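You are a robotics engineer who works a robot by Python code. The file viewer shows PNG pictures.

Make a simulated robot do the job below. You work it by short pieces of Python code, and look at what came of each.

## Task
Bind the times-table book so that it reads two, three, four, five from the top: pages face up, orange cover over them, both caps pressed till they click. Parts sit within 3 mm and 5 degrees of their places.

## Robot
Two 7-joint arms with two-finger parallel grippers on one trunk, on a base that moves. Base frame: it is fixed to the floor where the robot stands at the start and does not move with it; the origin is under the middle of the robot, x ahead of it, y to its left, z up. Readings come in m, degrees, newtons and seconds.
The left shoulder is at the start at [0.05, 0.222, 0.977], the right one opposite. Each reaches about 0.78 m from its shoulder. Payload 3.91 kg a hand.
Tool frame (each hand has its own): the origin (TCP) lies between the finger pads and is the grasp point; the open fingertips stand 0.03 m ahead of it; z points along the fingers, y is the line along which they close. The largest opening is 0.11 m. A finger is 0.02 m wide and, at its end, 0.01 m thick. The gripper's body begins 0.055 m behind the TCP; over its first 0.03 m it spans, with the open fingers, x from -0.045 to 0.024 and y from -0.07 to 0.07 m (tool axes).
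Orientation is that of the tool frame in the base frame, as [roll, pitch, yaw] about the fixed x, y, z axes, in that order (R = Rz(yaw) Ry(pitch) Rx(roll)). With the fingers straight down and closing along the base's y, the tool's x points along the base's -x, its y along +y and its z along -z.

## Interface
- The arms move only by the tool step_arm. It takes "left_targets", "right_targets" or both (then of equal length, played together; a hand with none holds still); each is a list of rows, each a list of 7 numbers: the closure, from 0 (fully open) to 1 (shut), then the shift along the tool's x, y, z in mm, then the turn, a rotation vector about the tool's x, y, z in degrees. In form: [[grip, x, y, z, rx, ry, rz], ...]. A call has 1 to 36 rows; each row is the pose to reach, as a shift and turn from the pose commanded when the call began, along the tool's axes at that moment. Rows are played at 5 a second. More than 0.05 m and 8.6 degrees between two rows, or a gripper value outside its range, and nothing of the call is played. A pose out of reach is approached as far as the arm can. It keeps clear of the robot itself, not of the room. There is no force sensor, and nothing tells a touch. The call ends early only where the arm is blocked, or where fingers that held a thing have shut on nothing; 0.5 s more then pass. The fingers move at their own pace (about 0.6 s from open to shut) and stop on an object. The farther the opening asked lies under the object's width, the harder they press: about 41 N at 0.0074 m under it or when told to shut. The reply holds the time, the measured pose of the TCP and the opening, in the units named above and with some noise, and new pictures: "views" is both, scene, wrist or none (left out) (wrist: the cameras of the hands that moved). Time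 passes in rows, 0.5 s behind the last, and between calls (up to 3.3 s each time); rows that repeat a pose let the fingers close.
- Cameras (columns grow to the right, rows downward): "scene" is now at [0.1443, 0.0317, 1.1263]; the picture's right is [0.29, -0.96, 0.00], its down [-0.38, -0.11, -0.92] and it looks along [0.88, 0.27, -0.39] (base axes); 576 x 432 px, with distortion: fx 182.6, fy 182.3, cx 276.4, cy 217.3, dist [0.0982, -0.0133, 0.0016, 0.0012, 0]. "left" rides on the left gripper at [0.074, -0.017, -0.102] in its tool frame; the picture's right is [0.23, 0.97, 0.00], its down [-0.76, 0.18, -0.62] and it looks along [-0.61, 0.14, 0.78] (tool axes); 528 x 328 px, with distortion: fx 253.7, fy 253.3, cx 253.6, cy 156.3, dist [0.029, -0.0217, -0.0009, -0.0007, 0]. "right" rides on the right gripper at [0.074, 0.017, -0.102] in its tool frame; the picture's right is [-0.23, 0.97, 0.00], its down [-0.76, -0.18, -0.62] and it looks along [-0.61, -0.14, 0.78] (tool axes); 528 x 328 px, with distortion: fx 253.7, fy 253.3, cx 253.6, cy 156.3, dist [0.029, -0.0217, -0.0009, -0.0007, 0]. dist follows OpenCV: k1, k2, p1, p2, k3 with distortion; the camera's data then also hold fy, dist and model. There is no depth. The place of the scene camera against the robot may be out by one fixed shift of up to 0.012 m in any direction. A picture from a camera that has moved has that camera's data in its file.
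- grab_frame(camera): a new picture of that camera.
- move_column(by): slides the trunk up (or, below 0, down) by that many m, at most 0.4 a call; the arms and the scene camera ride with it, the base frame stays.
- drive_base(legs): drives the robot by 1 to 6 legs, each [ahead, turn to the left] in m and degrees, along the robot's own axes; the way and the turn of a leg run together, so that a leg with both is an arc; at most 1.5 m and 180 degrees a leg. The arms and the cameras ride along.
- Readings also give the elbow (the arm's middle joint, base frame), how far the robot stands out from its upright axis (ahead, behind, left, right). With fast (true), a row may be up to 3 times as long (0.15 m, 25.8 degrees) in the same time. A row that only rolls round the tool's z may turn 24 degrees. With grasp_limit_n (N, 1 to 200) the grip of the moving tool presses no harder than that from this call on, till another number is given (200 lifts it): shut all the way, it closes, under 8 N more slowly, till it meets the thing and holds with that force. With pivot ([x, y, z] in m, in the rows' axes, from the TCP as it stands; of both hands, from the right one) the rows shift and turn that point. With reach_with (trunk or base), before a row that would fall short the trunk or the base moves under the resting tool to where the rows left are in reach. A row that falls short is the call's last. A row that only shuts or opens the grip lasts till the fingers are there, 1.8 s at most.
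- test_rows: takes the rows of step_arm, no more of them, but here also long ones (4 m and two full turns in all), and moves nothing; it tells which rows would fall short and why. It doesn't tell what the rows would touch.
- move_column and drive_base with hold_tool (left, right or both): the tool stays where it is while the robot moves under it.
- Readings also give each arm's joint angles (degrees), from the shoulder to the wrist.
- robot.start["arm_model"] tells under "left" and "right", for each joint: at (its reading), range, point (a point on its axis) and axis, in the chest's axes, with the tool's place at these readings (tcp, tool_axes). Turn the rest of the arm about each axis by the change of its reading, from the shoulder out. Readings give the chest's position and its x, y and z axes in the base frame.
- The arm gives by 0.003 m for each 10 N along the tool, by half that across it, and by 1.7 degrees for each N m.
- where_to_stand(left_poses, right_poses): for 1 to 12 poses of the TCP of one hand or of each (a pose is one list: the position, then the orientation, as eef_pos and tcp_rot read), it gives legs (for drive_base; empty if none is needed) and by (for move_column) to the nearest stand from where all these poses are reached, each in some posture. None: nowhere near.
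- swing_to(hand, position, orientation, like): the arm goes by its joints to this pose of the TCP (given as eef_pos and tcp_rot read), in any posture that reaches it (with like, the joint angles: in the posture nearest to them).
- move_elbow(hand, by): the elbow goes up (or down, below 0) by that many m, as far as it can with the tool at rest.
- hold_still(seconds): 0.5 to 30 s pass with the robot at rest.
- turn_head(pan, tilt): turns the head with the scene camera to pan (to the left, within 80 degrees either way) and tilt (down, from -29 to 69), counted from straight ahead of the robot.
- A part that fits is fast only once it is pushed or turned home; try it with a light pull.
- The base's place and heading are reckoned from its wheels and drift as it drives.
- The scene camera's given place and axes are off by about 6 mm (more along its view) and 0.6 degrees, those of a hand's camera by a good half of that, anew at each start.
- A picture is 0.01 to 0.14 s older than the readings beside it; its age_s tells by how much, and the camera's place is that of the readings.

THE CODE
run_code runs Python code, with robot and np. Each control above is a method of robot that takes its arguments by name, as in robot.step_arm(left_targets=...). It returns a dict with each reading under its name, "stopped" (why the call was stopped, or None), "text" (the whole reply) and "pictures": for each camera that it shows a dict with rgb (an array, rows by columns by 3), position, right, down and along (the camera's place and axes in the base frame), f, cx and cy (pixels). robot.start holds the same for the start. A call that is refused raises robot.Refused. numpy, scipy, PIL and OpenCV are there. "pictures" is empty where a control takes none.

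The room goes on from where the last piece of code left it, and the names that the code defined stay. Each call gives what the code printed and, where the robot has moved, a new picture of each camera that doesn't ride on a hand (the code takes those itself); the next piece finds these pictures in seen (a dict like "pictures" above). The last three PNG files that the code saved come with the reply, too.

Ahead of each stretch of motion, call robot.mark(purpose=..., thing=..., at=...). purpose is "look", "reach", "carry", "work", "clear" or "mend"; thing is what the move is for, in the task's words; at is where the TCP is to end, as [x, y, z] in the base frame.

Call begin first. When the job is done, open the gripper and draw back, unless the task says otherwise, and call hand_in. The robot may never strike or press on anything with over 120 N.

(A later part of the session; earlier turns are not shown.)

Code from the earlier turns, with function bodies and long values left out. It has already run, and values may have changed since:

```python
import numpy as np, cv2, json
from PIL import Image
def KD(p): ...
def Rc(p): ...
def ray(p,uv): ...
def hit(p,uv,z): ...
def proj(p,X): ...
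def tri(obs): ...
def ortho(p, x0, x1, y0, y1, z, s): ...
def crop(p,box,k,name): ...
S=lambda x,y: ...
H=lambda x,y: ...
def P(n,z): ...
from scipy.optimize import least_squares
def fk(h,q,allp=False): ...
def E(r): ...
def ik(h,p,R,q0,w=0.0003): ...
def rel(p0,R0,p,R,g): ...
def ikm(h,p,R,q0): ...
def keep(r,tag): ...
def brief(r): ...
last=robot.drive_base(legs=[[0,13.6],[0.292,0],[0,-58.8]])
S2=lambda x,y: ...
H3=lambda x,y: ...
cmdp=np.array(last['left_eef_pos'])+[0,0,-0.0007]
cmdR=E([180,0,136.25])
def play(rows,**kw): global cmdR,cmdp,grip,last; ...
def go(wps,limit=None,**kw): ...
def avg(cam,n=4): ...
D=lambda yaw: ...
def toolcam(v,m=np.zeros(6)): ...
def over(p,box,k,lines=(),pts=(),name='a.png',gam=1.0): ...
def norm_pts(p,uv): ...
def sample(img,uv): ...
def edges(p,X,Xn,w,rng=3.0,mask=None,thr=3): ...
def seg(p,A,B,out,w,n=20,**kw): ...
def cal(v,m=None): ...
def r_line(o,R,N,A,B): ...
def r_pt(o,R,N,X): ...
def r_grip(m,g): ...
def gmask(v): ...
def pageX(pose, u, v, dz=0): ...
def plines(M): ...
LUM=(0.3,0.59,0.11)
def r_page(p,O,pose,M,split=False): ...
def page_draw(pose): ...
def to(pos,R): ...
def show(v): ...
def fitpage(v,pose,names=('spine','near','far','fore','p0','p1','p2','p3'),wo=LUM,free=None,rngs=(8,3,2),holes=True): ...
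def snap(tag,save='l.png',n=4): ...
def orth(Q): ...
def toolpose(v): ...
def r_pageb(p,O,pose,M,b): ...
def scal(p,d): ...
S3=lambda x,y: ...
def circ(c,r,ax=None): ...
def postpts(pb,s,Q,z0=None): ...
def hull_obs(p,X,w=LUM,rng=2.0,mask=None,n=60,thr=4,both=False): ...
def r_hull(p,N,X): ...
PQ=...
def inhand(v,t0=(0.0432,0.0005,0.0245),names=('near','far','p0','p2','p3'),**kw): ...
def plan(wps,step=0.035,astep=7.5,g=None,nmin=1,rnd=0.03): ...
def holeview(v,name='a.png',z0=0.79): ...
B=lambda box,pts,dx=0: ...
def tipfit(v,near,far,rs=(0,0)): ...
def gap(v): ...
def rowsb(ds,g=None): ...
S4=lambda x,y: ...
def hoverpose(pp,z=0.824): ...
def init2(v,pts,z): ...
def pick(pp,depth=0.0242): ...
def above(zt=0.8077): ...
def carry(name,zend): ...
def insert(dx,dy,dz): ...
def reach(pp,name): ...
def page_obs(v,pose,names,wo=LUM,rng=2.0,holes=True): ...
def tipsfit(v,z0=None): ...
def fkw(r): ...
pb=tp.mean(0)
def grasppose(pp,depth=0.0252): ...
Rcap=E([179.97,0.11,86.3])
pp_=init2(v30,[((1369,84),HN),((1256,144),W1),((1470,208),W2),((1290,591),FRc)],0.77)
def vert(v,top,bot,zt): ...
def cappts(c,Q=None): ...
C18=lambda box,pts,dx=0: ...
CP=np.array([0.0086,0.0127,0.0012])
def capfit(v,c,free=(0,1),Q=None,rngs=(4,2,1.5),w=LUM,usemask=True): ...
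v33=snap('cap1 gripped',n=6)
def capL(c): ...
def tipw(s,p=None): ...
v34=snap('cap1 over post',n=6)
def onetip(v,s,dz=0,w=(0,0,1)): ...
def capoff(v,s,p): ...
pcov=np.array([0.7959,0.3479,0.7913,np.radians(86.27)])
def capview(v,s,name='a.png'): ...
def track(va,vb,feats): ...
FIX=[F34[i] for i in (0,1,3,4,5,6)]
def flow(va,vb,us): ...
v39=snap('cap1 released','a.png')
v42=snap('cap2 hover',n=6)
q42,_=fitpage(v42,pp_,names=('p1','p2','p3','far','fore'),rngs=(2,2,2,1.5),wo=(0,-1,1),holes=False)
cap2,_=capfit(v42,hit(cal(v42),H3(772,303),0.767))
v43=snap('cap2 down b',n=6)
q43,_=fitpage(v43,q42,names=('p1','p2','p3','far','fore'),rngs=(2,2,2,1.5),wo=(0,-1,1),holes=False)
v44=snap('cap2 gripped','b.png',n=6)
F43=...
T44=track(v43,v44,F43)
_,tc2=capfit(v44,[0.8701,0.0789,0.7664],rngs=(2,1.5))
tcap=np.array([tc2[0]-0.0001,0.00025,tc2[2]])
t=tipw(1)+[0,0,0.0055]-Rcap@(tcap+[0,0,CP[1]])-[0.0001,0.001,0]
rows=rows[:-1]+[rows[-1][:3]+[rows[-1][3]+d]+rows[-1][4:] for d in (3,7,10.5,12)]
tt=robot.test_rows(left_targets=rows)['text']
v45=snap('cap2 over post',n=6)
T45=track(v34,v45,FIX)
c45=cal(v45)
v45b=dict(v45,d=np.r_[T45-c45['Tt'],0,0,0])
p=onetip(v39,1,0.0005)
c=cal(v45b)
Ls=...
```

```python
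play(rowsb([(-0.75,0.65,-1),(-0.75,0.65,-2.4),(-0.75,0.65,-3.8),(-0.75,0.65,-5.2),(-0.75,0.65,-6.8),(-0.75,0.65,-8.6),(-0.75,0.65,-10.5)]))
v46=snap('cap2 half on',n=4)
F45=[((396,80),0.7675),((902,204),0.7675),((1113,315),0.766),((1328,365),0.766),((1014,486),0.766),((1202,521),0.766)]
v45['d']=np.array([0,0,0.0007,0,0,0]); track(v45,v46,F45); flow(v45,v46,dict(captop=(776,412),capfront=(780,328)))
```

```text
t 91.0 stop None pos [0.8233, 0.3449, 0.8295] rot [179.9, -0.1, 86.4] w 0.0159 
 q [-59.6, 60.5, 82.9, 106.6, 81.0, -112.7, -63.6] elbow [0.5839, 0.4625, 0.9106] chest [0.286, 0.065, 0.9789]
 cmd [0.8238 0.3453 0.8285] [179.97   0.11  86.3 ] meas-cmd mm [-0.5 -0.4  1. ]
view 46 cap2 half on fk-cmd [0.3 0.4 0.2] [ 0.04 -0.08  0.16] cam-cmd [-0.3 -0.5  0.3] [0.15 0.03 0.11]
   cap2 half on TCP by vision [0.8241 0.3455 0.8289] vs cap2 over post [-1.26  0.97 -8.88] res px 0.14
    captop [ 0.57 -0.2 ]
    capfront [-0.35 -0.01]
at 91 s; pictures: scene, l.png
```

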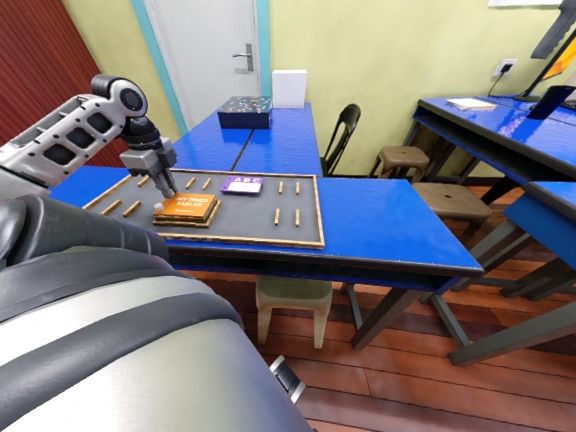

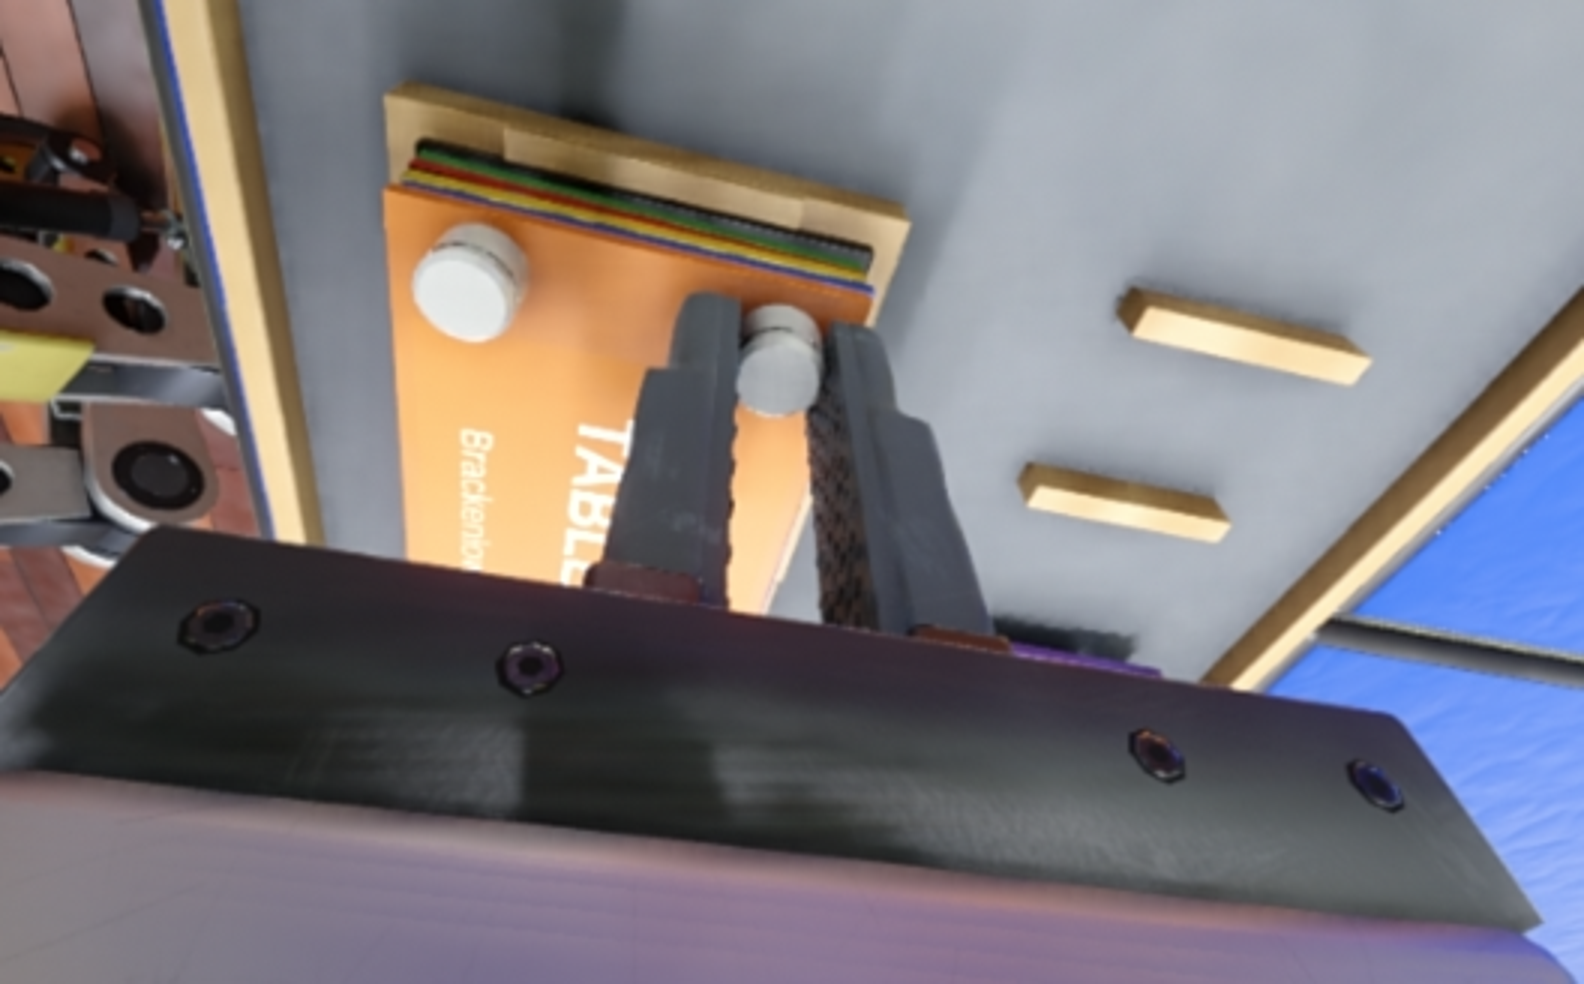

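```python
robot.mark(purpose="work",thing="second cap",at=[0.8238,0.3453,0.824])
play(rowsb([(0.1,0,-2.5),(0.1,0,-5),(0.1,0,-7.5),(0.1,0,-10),(0.1,0,-12.3),(0.1,0,-13.5),(0.1,0,-13.5)]))
v47=snap('cap2 pressed',n=4); track(v45,v47,F45); flow(v45,v47,dict(captop=(776,412),capfront=(780,328)))
```

```text
t 92.5 stop None pos [0.8243, 0.3444, 0.824] rot [179.7, -0.1, 86.4] w 0.0159 
 q [-55.6, 59.9, 80.0, 106.7, 78.9, -113.7, -64.2] elbow [0.5823, 0.4609, 0.9001] chest [0.2852, 0.0644, 0.9768]
 cmd [0.8239 0.3453 0.815 ] [179.97   0.11  86.3 ] meas-cmd mm [ 0.4 -0.9  9. ]
view 47 cap2 pressed fk-cmd [ 1.1 -0.   8.1] [ 0.1  -0.21  0.04] cam-cmd [-0.9  1.3  8.4] [ 0.17 -0.27  0.03]
   cap2 pressed TCP by vision [0.8243 0.3453 0.8237] vs cap2 over post [ -1.03   0.7  -14.11] res px 0.07
    captop [ 0.68 -0.54]
    capfront [-0.31 -0.04]
at 93 s; pictures: scene, l.png
```

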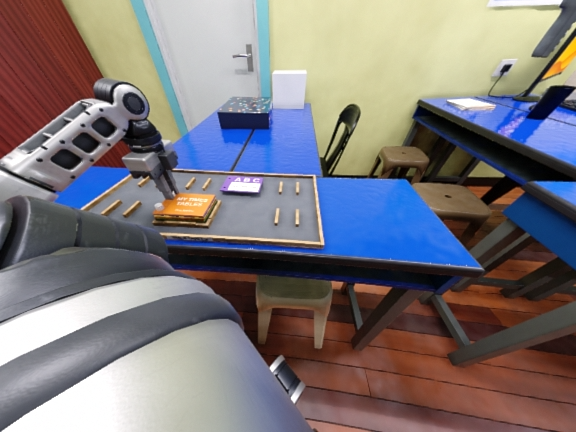

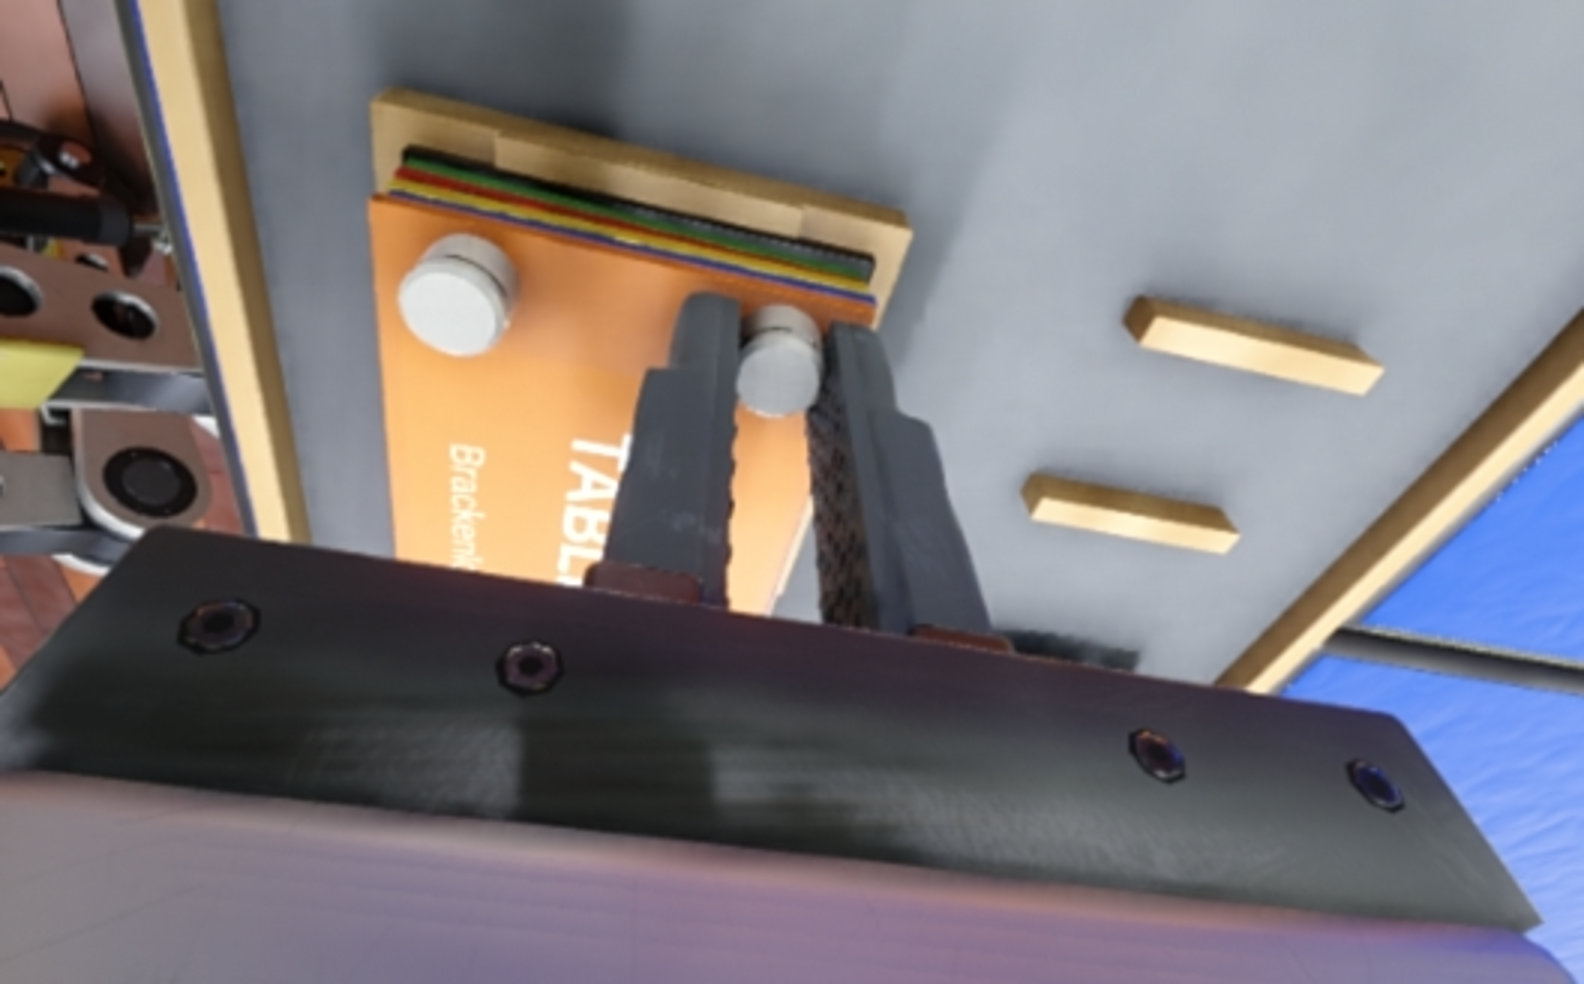

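```python
robot.mark(purpose="work",thing="second cap",at=[0.8239,0.3453,0.8282])
play(rowsb([(0,0,3),(0,0,6.5),(0,0,9.3),(0,0,11.3),(0,0,12.6),(0,0,13.2)]))
v48=snap('cap2 pulled',n=4); track(v45,v48,F45)
flow(v47,v48,dict(jigN=(371,101),jigF=(913,233),coverN=(370,202),coverF=(876,303),cap1=(412,335),letterB=(466,449),letterT=(575,447),captop=(776,412),capfront=(780,328),rest=(1364,396)))
```

```text
t 93.9 stop None pos [0.8248, 0.3446, 0.825] rot [180.0, 0.2, 86.6] w 0.0159 
 q [-55.3, 60.0, 80.5, 106.6, 79.3, -114.5, -64.1] elbow [0.5827, 0.4589, 0.8974] chest [0.2864, 0.0652, 0.9766]
 cmd [0.8239 0.3453 0.8282] [179.97   0.11  86.3 ] meas-cmd mm [ 0.9 -0.7 -3.2]
view 48 cap2 pulled fk-cmd [ 0.   0.1 -1.8] [-0.17 -0.01  0.13] cam-cmd [ 0.8  0.3 -3.3] [-0.07  0.03  0.06]
   cap2 pulled TCP by vision [0.8245 0.3455 0.8244] vs cap2 over post [ -0.86   0.92 -13.4 ] res px 0.09
    jigN [ 1.13 -0.84]
    jigF [ 0.13 -0.14]
    coverN [ 1.39 -0.16]
    coverF [0.15 0.04]
    cap1 [1.69 0.16]
    letterB [ 0.67 -0.64]
    letterT [ 0.17 -0.42]
    captop [ 0.12 -0.07]
    capfront [0.09 0.04]
    rest [-0.02  0.43]
at 94 s; pictures: scene, l.png
```

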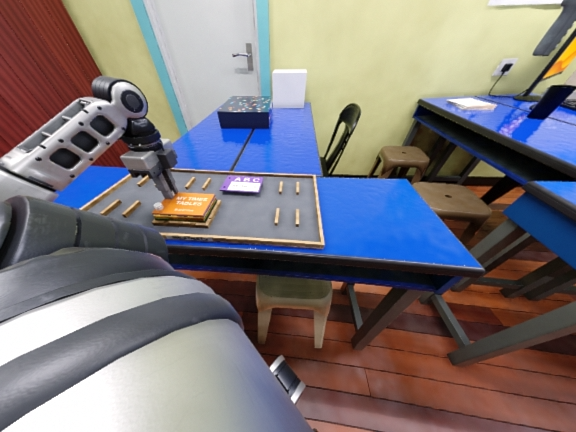

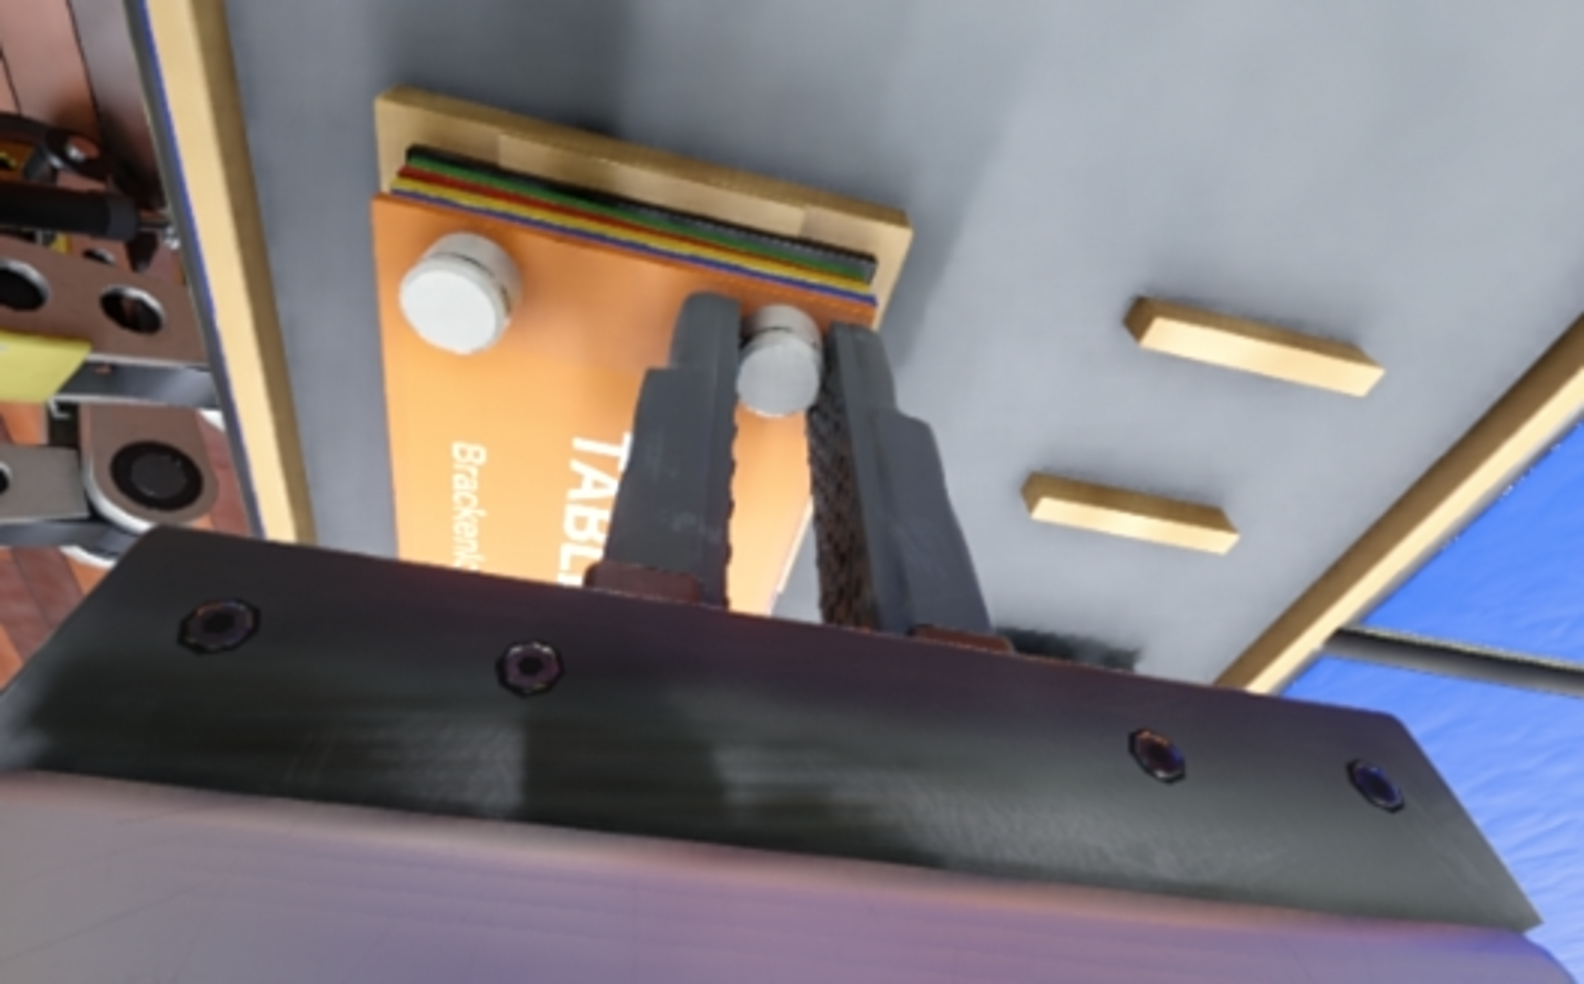

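```python
play(rowsb([(0,0,1),(0,0,1.8),(0,0,1.8)]))
v49=snap('cap2 pulled more',n=4); T49=track(v45,v49,F45)
US=dict(jigN=(371,101),jigF=(913,233),coverN=(370,202),coverF=(876,303),cap1=(412,335),letterB=(466,449),letterT=(575,447),captop=(776,412),capfront=(780,328),rest=(1364,396))
flow(v47,v49,US); print(); flow(v48,v49,US)
c=cal(v48)
for k in ('coverF','letterT','coverN'):
    X=hit(c,H3(*US[k]),0.793); print(k,'flow per 2 mm if the book stayed behind',(proj(c,X-[0,0,0.002])-proj(c,X)).round(2))
Image.fromarray(np.vstack([over(v,(115,25,315,150),6,name=None) for v in (v47,v49)])).save('a.png')
```

```text
t 94.9 stop None pos [0.8249, 0.3471, 0.829] rot [-180.0, -0.2, 86.6] w 0.0159 
 q [-55.3, 60.2, 81.0, 106.6, 79.1, -115.2, -64.1] elbow [0.5864, 0.4565, 0.8995] chest [0.2862, 0.0654, 0.9768]
 cmd [0.8239 0.3453 0.83  ] [179.97   0.11  86.3 ] meas-cmd mm [ 1.   1.8 -1. ]
view 49 cap2 pulled more fk-cmd [-0.2  1.4 -0.5] [ 0.27 -0.02  0.19] cam-cmd [ 1.9  2.3 -0.9] [ 0.29 -0.07  0.19]
   cap2 pulled more TCP by vision [0.8241 0.347  0.828 ] vs cap2 over post [-1.27  2.38 -9.77] res px 0.09
    jigN [4.59 0.86]
    jigF [-1.18  0.53]
    coverN [1.52 0.09]
    coverF [-0.28 -0.34]
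    cap1 [0.7  0.38]
    letterB [ 1.47 -0.54]
    letterT [ 0.55 -0.44]
    captop [-0.02 -0.03]
    capfront [-0.14 -0.03]
    rest [-4.88  0.04]

    jigN [3.49 1.76]
    jigF [-1.27  0.66]
    coverN [0.43 0.19]
    coverF [-0.43 -0.39]
    cap1 [-0.2   1.08]
    letterB [0.77 0.1 ]
    letterT [ 0.43 -0.01]
    captop [-0.11  0.05]
    capfront [-0.24 -0.06]
    rest [-4.86 -0.39]
coverF flow per 2 mm if the book stayed behind [[-0.41 -1.62]]
letterT flow per 2 mm if the book stayed behind [[ 0.59 -1.86]]
coverN flow per 2 mm if the book stayed behind [[ 1.55 -1.38]]
at 95 s; pictures: scene, l.png, a.png
```

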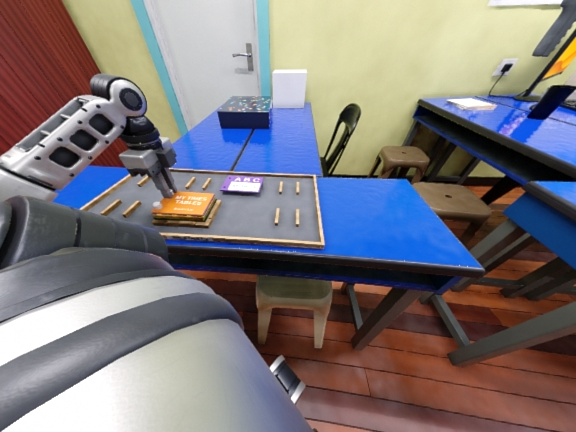

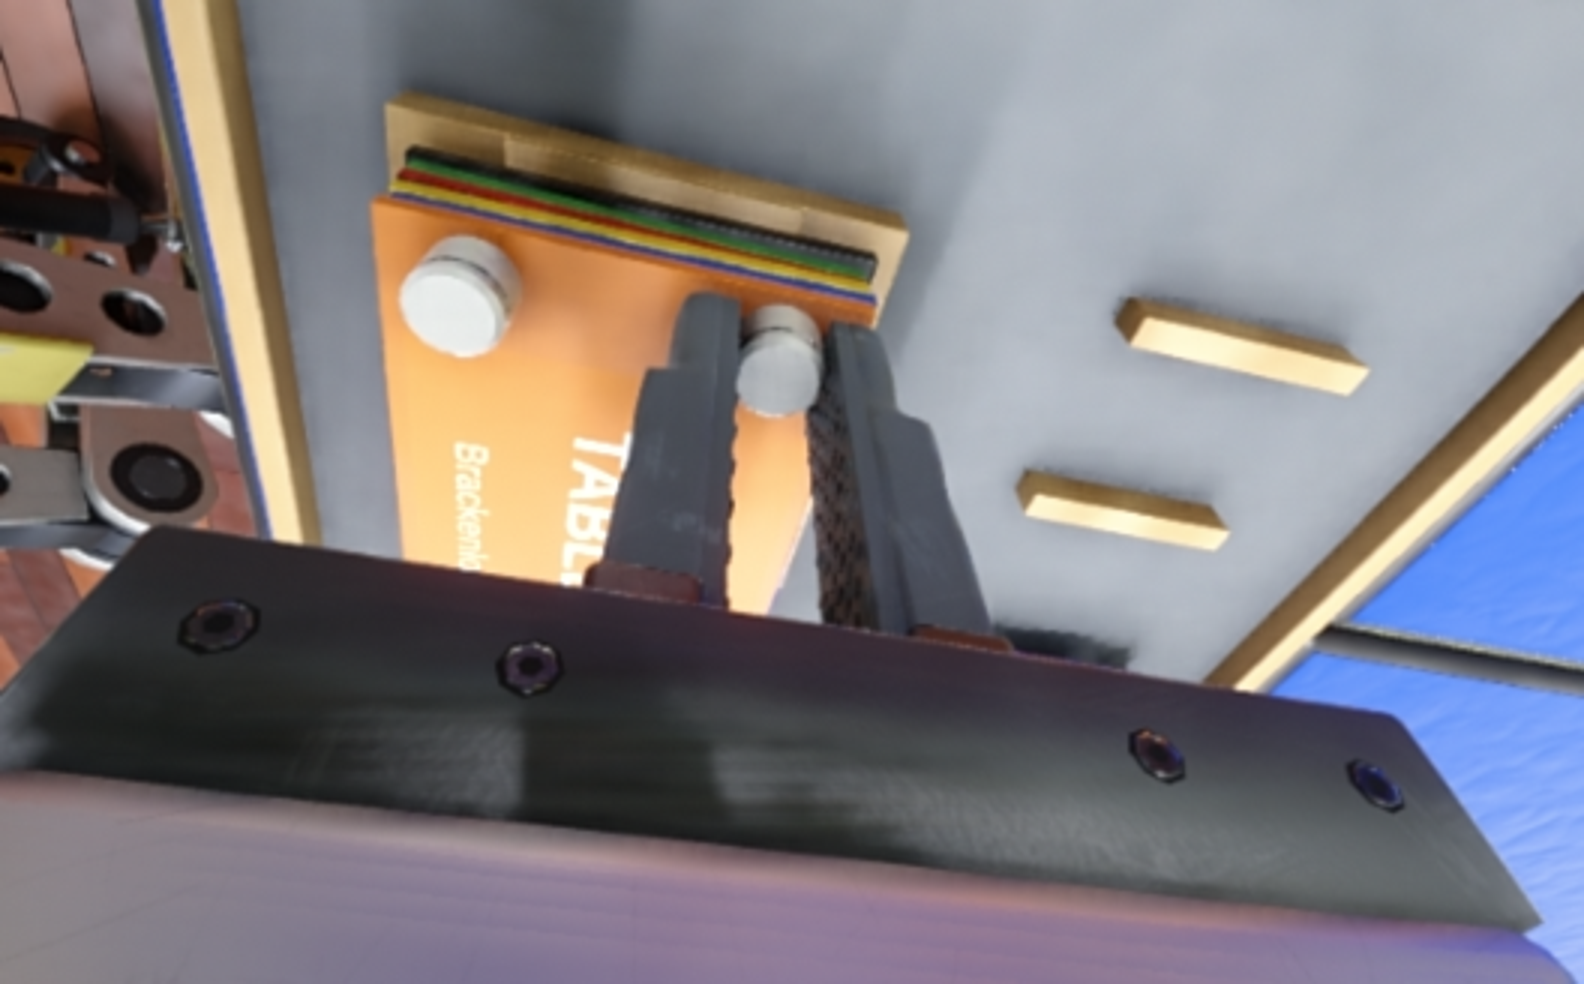

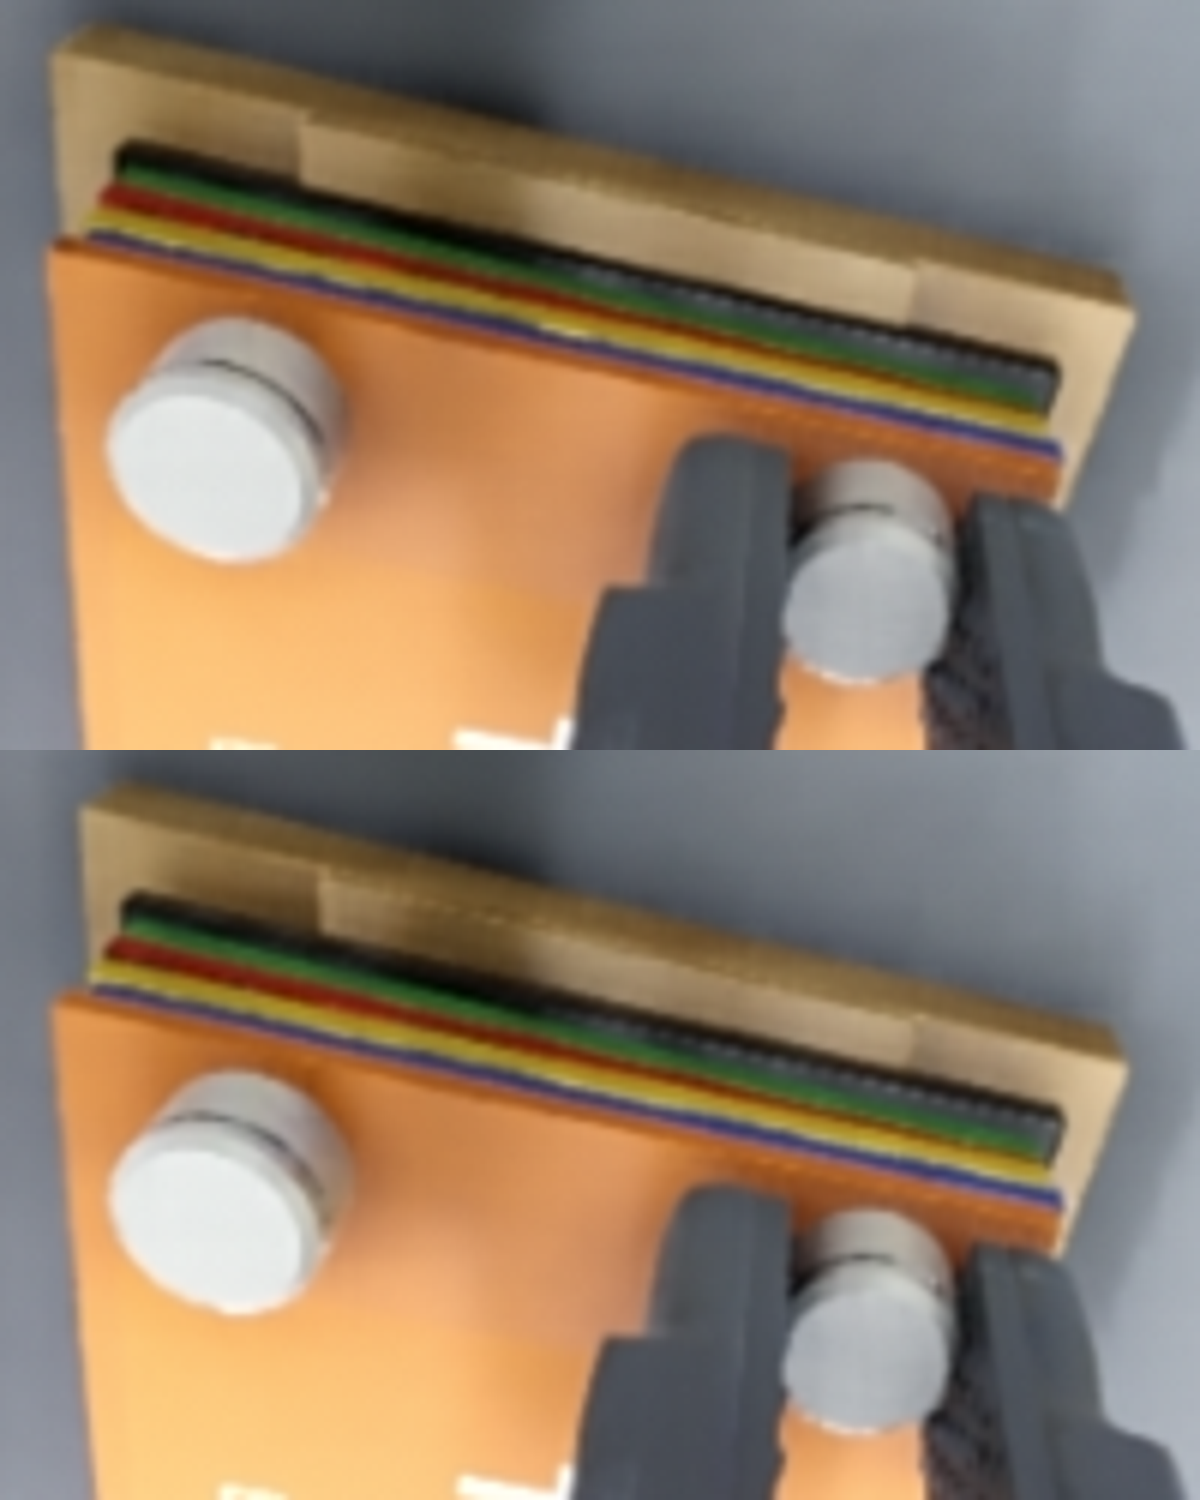

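```python
robot.mark(purpose="work",thing="second cap",at=[0.824,0.3452,0.824])
play(rowsb([(0,-1.4,-0.3),(0,-1.7,-1.2),(0,-1.5,-3),(0,-1.2,-4.8),(0,-1.0,-5.8)]))
v50=snap('book set back',n=4); T50=track(v45,v50,F45); flow(v47,v50,US)
```

```text
t 95.9 stop None pos [0.8245, 0.3448, 0.8269] rot [179.7, 0.0, 86.4] w 0.0159 
 q [-55.2, 60.1, 80.4, 106.8, 79.0, -114.5, -64.0] elbow [0.5859, 0.4584, 0.8991] chest [0.2864, 0.065, 0.9777]
 cmd [0.8239 0.3443 0.8242] [179.97   0.11  86.3 ] meas-cmd mm [0.6 0.5 2.7]
view 50 book set back fk-cmd [0.6 0.5 2.6] [ 0.12 -0.24  0.06] cam-cmd [0.9 0.8 2.1] [ 0.12 -0.29  0.12]
   book set back TCP by vision [0.8244 0.3451 0.826 ] vs cap2 over post [ -0.95   0.51 -11.78] res px 0.1
    jigN [ 1.39 -1.68]
    jigF [-0.68 -1.66]
    coverN [1.93 0.49]
    coverF [-0.43 -0.28]
    cap1 [ 0.07 -1.6 ]
    letterB [ 1.34 -0.59]
    letterT [ 0.47 -0.37]
    captop [ 0.12 -0.02]
    capfront [0.04 0.03]
    rest [-2.29 -1.77]
at 96 s; pictures: scene, l.png
```

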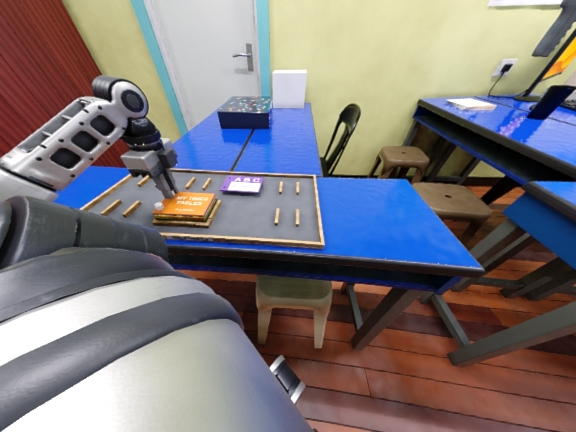

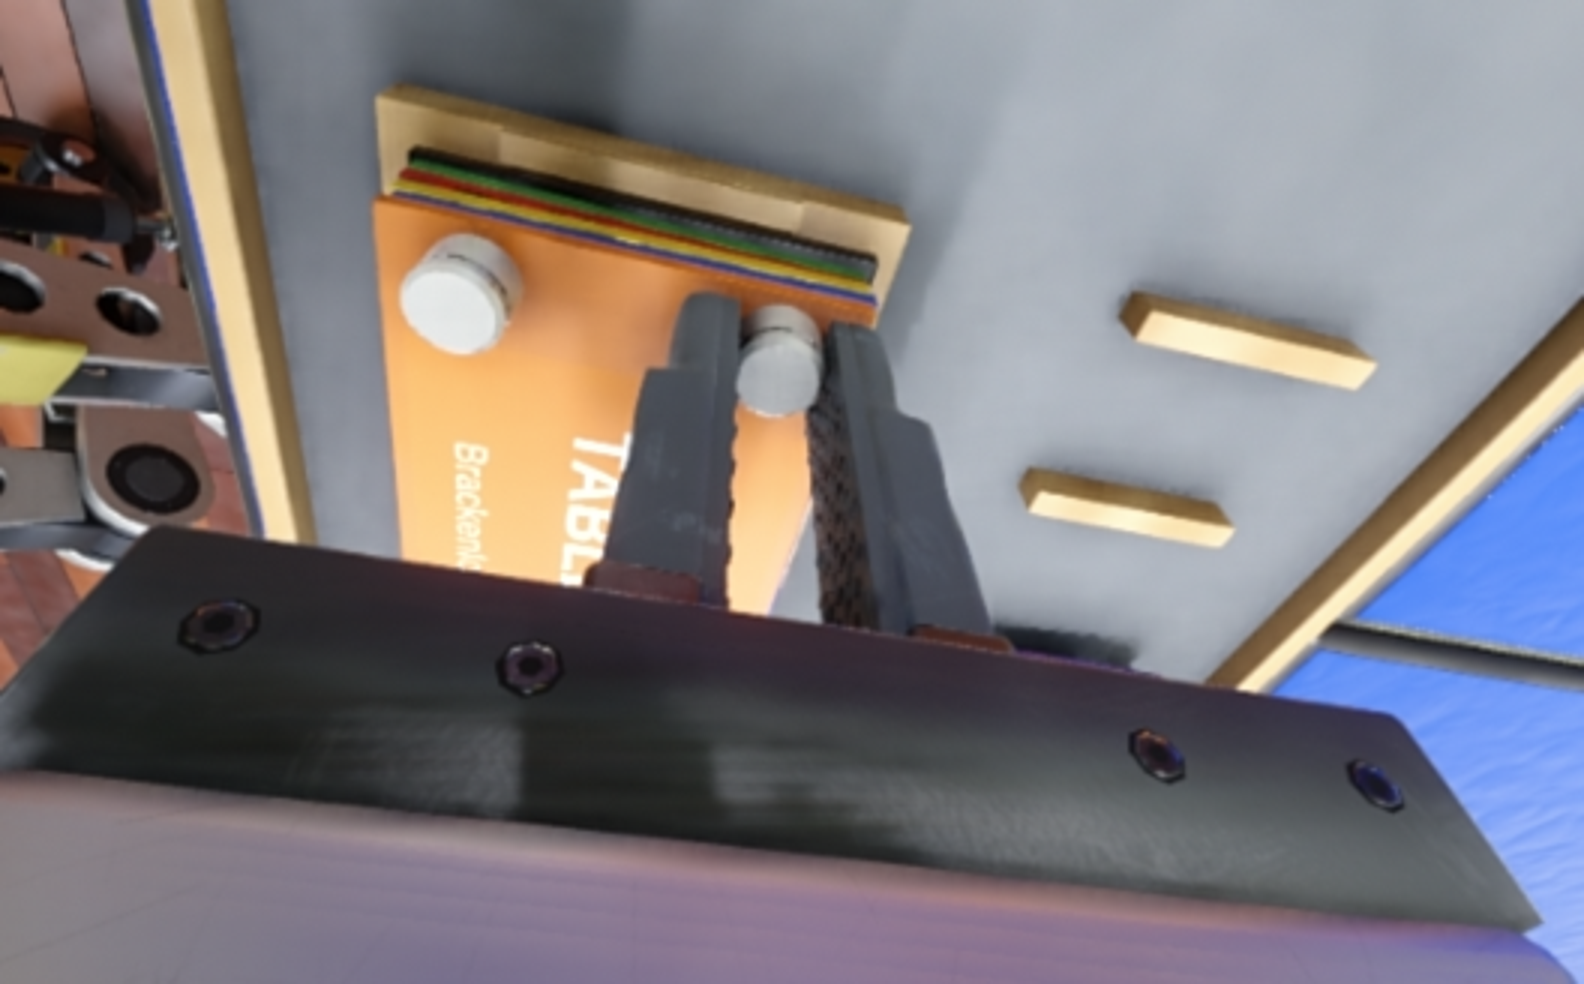

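```python
def trackd(va,vb,feats):
    ca=cal(va); X=np.array([hit(ca,H3(*u),z) for u,z in feats]); ua=proj(ca,X).astype(np.float32); ub=proj(cal(vb),X).astype(np.float32)
    def nz(v,ch): 
        a=v['rgb'].astype(np.float32)@np.array(ch,np.float32); m=cv2.GaussianBlur(a,(0,0),5); s=np.sqrt(cv2.GaussianBlur((a-m)**2,(0,0),5))+6; return np.clip(128+50*(a-m)/s,0,255).astype(np.uint8)
    ub,st,_=cv2.calcOpticalFlowPyrLK(nz(va,CHN),nz(vb,CHN),ua,ub.copy(),winSize=(WIN,WIN),maxLevel=1,flags=cv2.OPTFLOW_USE_INITIAL_FLOW,criteria=(3,50,1e-3)); return X,ub
def fixview(v):
    global CHN,WIN; CHN=LUM;WIN=11; v.pop('d',None); X,ub=trackd(v45,v,F45)
    v['d']=least_squares(lambda d:np.r_[(proj(cal(dict(v,d=d)),X)-ub).ravel()/0.15,d[3:]/0.0015],np.zeros(6),x_scale=1e-3,loss='soft_l1').x
FB=[((385,198),0.789),((870,300),0.786),((450,305),0.804),((466,460),0.7913),((462,540),0.7913),((590,450),0.7913),((580,520),0.7913),((410,157),0.7715),((868,265),0.7715)]
def bookmove(v):
    global CHN,WIN; fixview(v); CHN=(0,0.3,0.7);WIN=19; X,ub=trackd(v47,v,[f for i,f in enumerate(FB) if i!=2]); c0=np.array([0.8245,0.3457,0.7913])
    r=least_squares(lambda d:np.r_[(proj(cal(v),(X-c0)@cv2.Rodrigues(d[3:])[0].T+c0+d[:3])-ub).ravel()/0.2,d[3:]/0.03],np.zeros(6),x_scale=1e-3,loss='soft_l1')
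    print(v['tag'],'book shift mm',(r.x[:3]*1000).round(2),'rot deg',np.degrees(r.x[3:]).round(2),'res',(r.fun[:-3].std()*0.2).round(2))
    P_=pageX([0.7967,0.3477,0.7675,pb[3]],[0.0105,0.0105,-0.1145,-0.1145],[-0.045,0.045,-0.045,0.045]); print('  corners (spine near, spine far, fore near, fore far)\n',(((P_-c0)@cv2.Rodrigues(r.x[3:])[0].T+c0+r.x[:3]-P_)*1000).round(1))
fixview(v47)
for v in (v45,v48,v49,v50):
    if v is not v45: bookmove(v)
sc9=avg('scene',10); over(sc9,(140,180,230,235),16,name='b.png');
```

```text
cap2 pulled book shift mm [0.07 0.   0.47] rot deg [-0.33 -0.22  0.18] res 0.13
  corners (spine near, spine far, fore near, fore far)
 [[ 0.1 -0.4  0.1]
 [ 0.1 -0.1  0.5]
 [ 0.5 -0.4  0.8]
 [ 0.5 -0.1  1.2]]
cap2 pulled more book shift mm [-0.39  1.67  4.11] rot deg [ 0.75 -0.59  0.78] res 0.25
  corners (spine near, spine far, fore near, fore far)
 [[-0.4  1.   3.6]
 [-0.3  2.2  4.4]
 [ 1.4  0.9  1.9]
 [ 1.4  2.1  2.7]]
book set back book shift mm [ 0.1  -0.36  1.89] rot deg [-0.17 -1.09  0.53] res 0.18
  corners (spine near, spine far, fore near, fore far)
 [[ 0.4 -1.1  0.5]
 [ 0.5 -0.3  2.2]
 [ 1.6 -1.2  0.7]
 [ 1.6 -0.3  2.4]]
at 96 s; pictures: b.png
```

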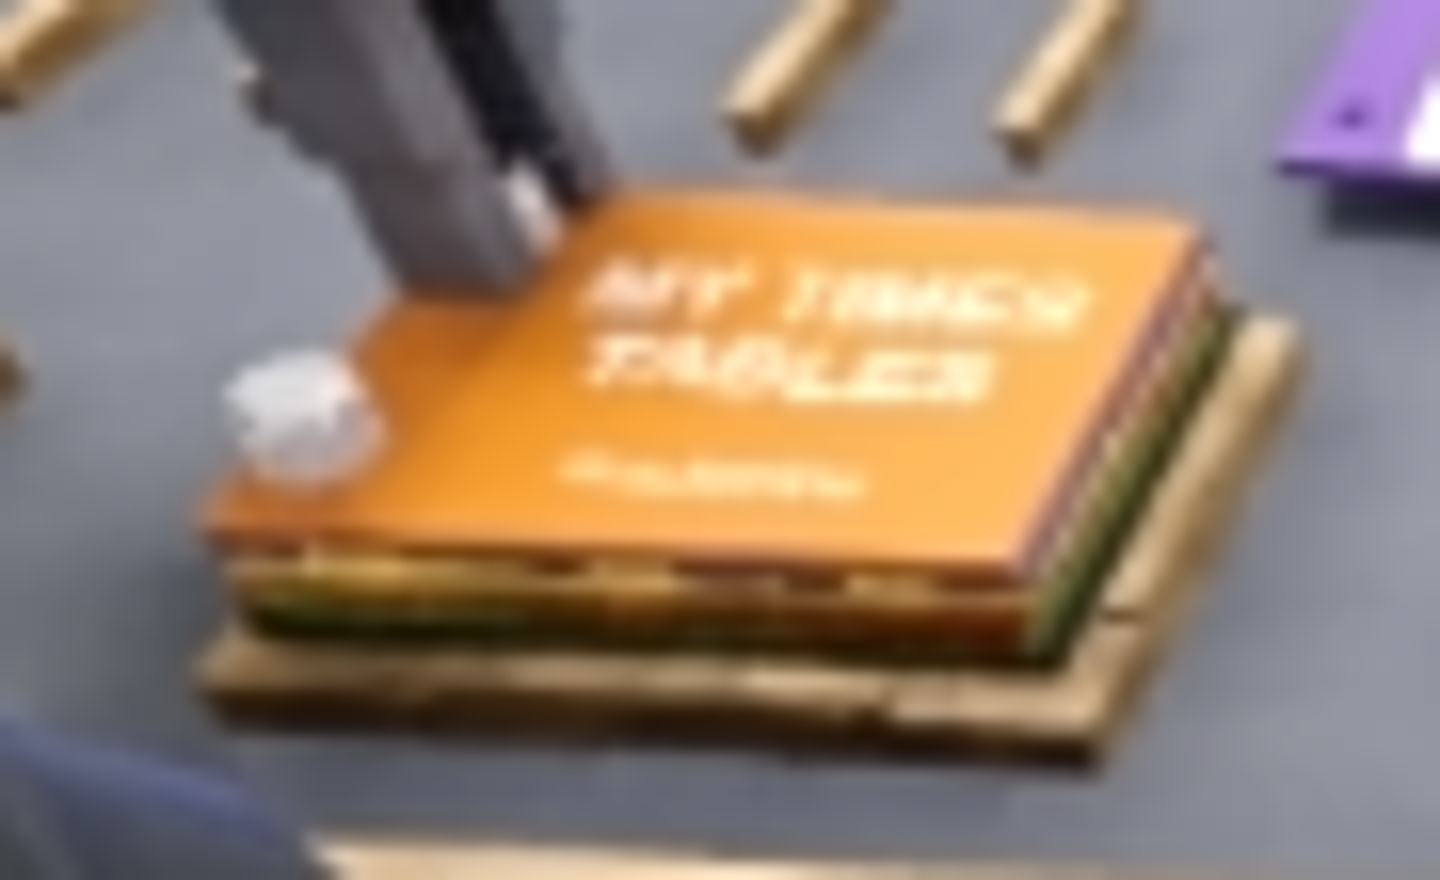

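```python
robot.mark(purpose="mend",thing="times-table book",at=[0.8232,0.3452,0.824])
rows=rowsb([(0,0,2),(-0.3,0.1,3.4),(-0.9,0.3,3.4),(-0.9,0.4,2.2),(-0.9,0.5,0.6),(-0.9,0.5,-0.6)])
for r_,a in zip(rows,(0,0.3,0.65,0.65,0.65,0.65)): r_[6]=a
play(rows)
v51=snap('book reseated',n=4); track(v45,v51,F45); bookmove(v51)
```

```text
t 97.3 stop None pos [0.8237, 0.3452, 0.8256] rot [179.7, 0.0, 86.0] w 0.0159 
 q [-55.1, 59.9, 80.4, 106.8, 79.0, -114.5, -64.6] elbow [0.5846, 0.4559, 0.9] chest [0.2864, 0.065, 0.9776]
 cmd [0.823  0.3448 0.8236] [179.97   0.11  85.65] meas-cmd mm [0.7 0.4 2. ]
view 51 book reseated fk-cmd [1.  0.6 2.7] [-0.03 -0.23  0.28] cam-cmd [1.1 0.5 3.2] [ 0.05 -0.34  0.24]
   book reseated TCP by vision [0.8238 0.3452 0.8256] vs cap2 over post [ -1.51   0.67 -12.22] res px 0.09
book reseated book shift mm [-0.35 -0.39  1.52] rot deg [-0.53 -1.07  0.82] res 0.21
  corners (spine near, spine far, fore near, fore far)
 [[-0.1 -1.6  0. ]
 [-0.  -0.4  1.8]
 [ 1.7 -1.7  1.1]
 [ 1.7 -0.5  2.8]]
at 97 s; pictures: scene, l.png
```

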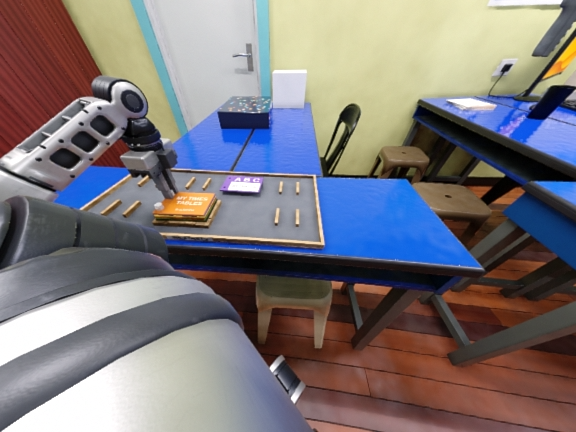

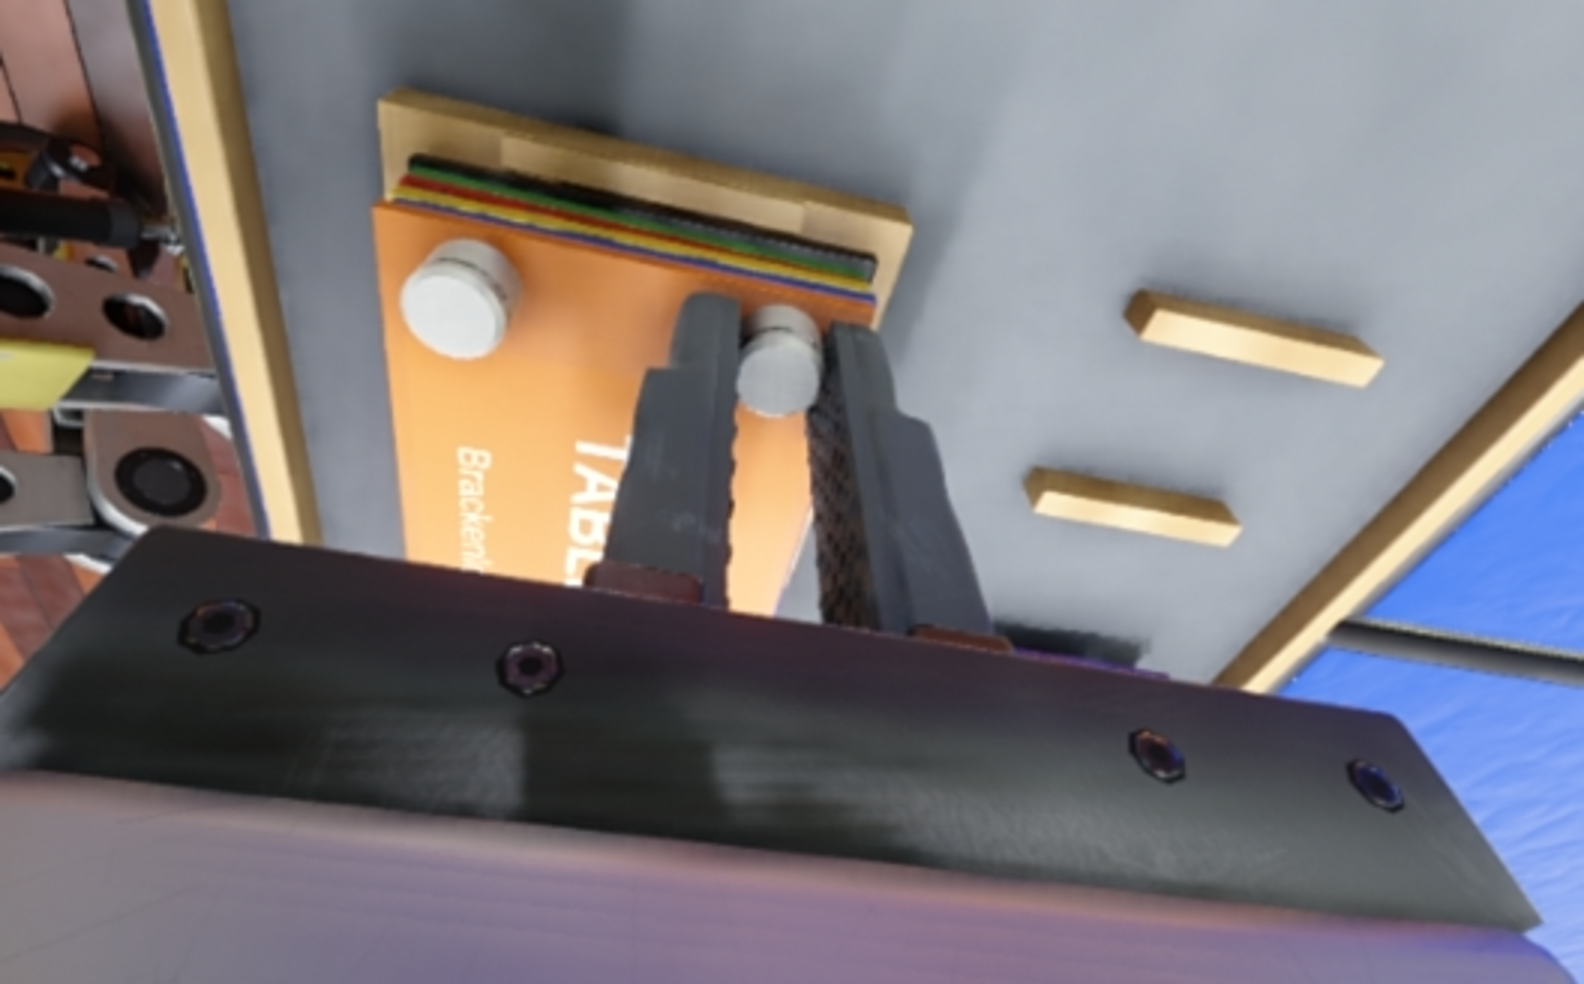

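```python
c=cal(v47); jn=hit(c,H3(371,101),0.7675); jf=hit(c,H3(913,233),0.7675); jm=(jn+jf)/2; jyaw=np.degrees(np.arctan2(*(jf-jn)[[1,0]]))+90; print(jn,jf,jm,jyaw,np.linalg.norm(jf-jn))
print('first book line at spine',pageX([0.7962,0.3478,0.7675,np.radians(86.1)],0.02,0))
robot.mark(purpose="clear",thing="second cap",at=[0.823,0.3448,0.8255])
play(rowsb([(0,0,1.8)])+rowsb([(0,0,1.8)],g=0.66),grasp_limit_n=200)
v52=snap('cap2 released','a.png'); bookmove(v52)
Rsq=E([179.97,0.11,86.2]); t=pageX([0.7962,0.3478,0.803,np.radians(86.1)],-0.07,0)-[0.0004,0.0008,0]
robot.mark(purpose="mend",thing="times-table book",at=t.tolist())
rows=plan([(cmdp+[0,-0.004,0.018],cmdR),(np.r_[t[:2],0.836],Rsq)],rnd=0.01,step=0.022)
for r_ in rows: r_[0]=float(0.66*np.clip(1-(-r_[1]-5)/45,0,1))
tt=robot.test_rows(left_targets=rows)['text']; assert 'every row is in reach' in tt,tt
play(rows)
v53=snap('over book')
```

```text
[0.7451 0.3704 0.7675] [0.8507 0.3632 0.7675] [0.7979 0.3668 0.7675] 86.07991041040565 0.1058438818262067
first book line at spine [0.7976 0.3678 0.7675]
t 97.9 stop None pos [0.8217, 0.3456, 0.8259] rot [179.8, 0.2, 85.8] w 0.0378 
 q [-55.1, 59.8, 80.3, 107.0, 79.0, -114.4, -64.6] elbow [0.5846, 0.4559, 0.9] chest [0.2869, 0.066, 0.9772]
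 cmd [0.823  0.3448 0.8254] [179.97   0.11  85.65] meas-cmd mm [-1.3  0.8  0.5]
view 52 cap2 released fk-cmd [0.6 0.1 0.3] [-0.04 -0.26  0.15] cam-cmd [ 1.   0.8 -0.4] [ 0.04 -0.11  0.16]
cap2 released book shift mm [-0.36 -0.07 -0.27] rot deg [-0.17  0.47  0.52] res 4.36
  corners (spine near, spine far, fore near, fore far)
 [[-0.7 -0.8  0.3]
 [-0.6  0.  -0.4]
 [ 0.4 -0.9  0.7]
 [ 0.5 -0.1 -0. ]]
t 99.8 stop None pos [0.7905, 0.2776, 0.8356] rot [179.7, -0.2, 85.9] w 0.1101 
 q [-56.6, 62.6, 79.3, 119.8, 86.1, -114.0, -47.4] elbow [0.596, 0.4556, 0.9081] chest [0.2864, 0.0655, 0.978]
 cmd [0.791  0.2772 0.836 ] [179.97   0.11  86.2 ] meas-cmd mm [-0.5  0.4 -0.4]
view 53 over book fk-cmd [-0.4  1.3 -1.1] [ 0.2  -0.2  -0.28] cam-cmd [-0.4  1.7  0.3] [ 0.15 -0.29 -0.31]
at 100 s; pictures: scene, a.png, l.png
```

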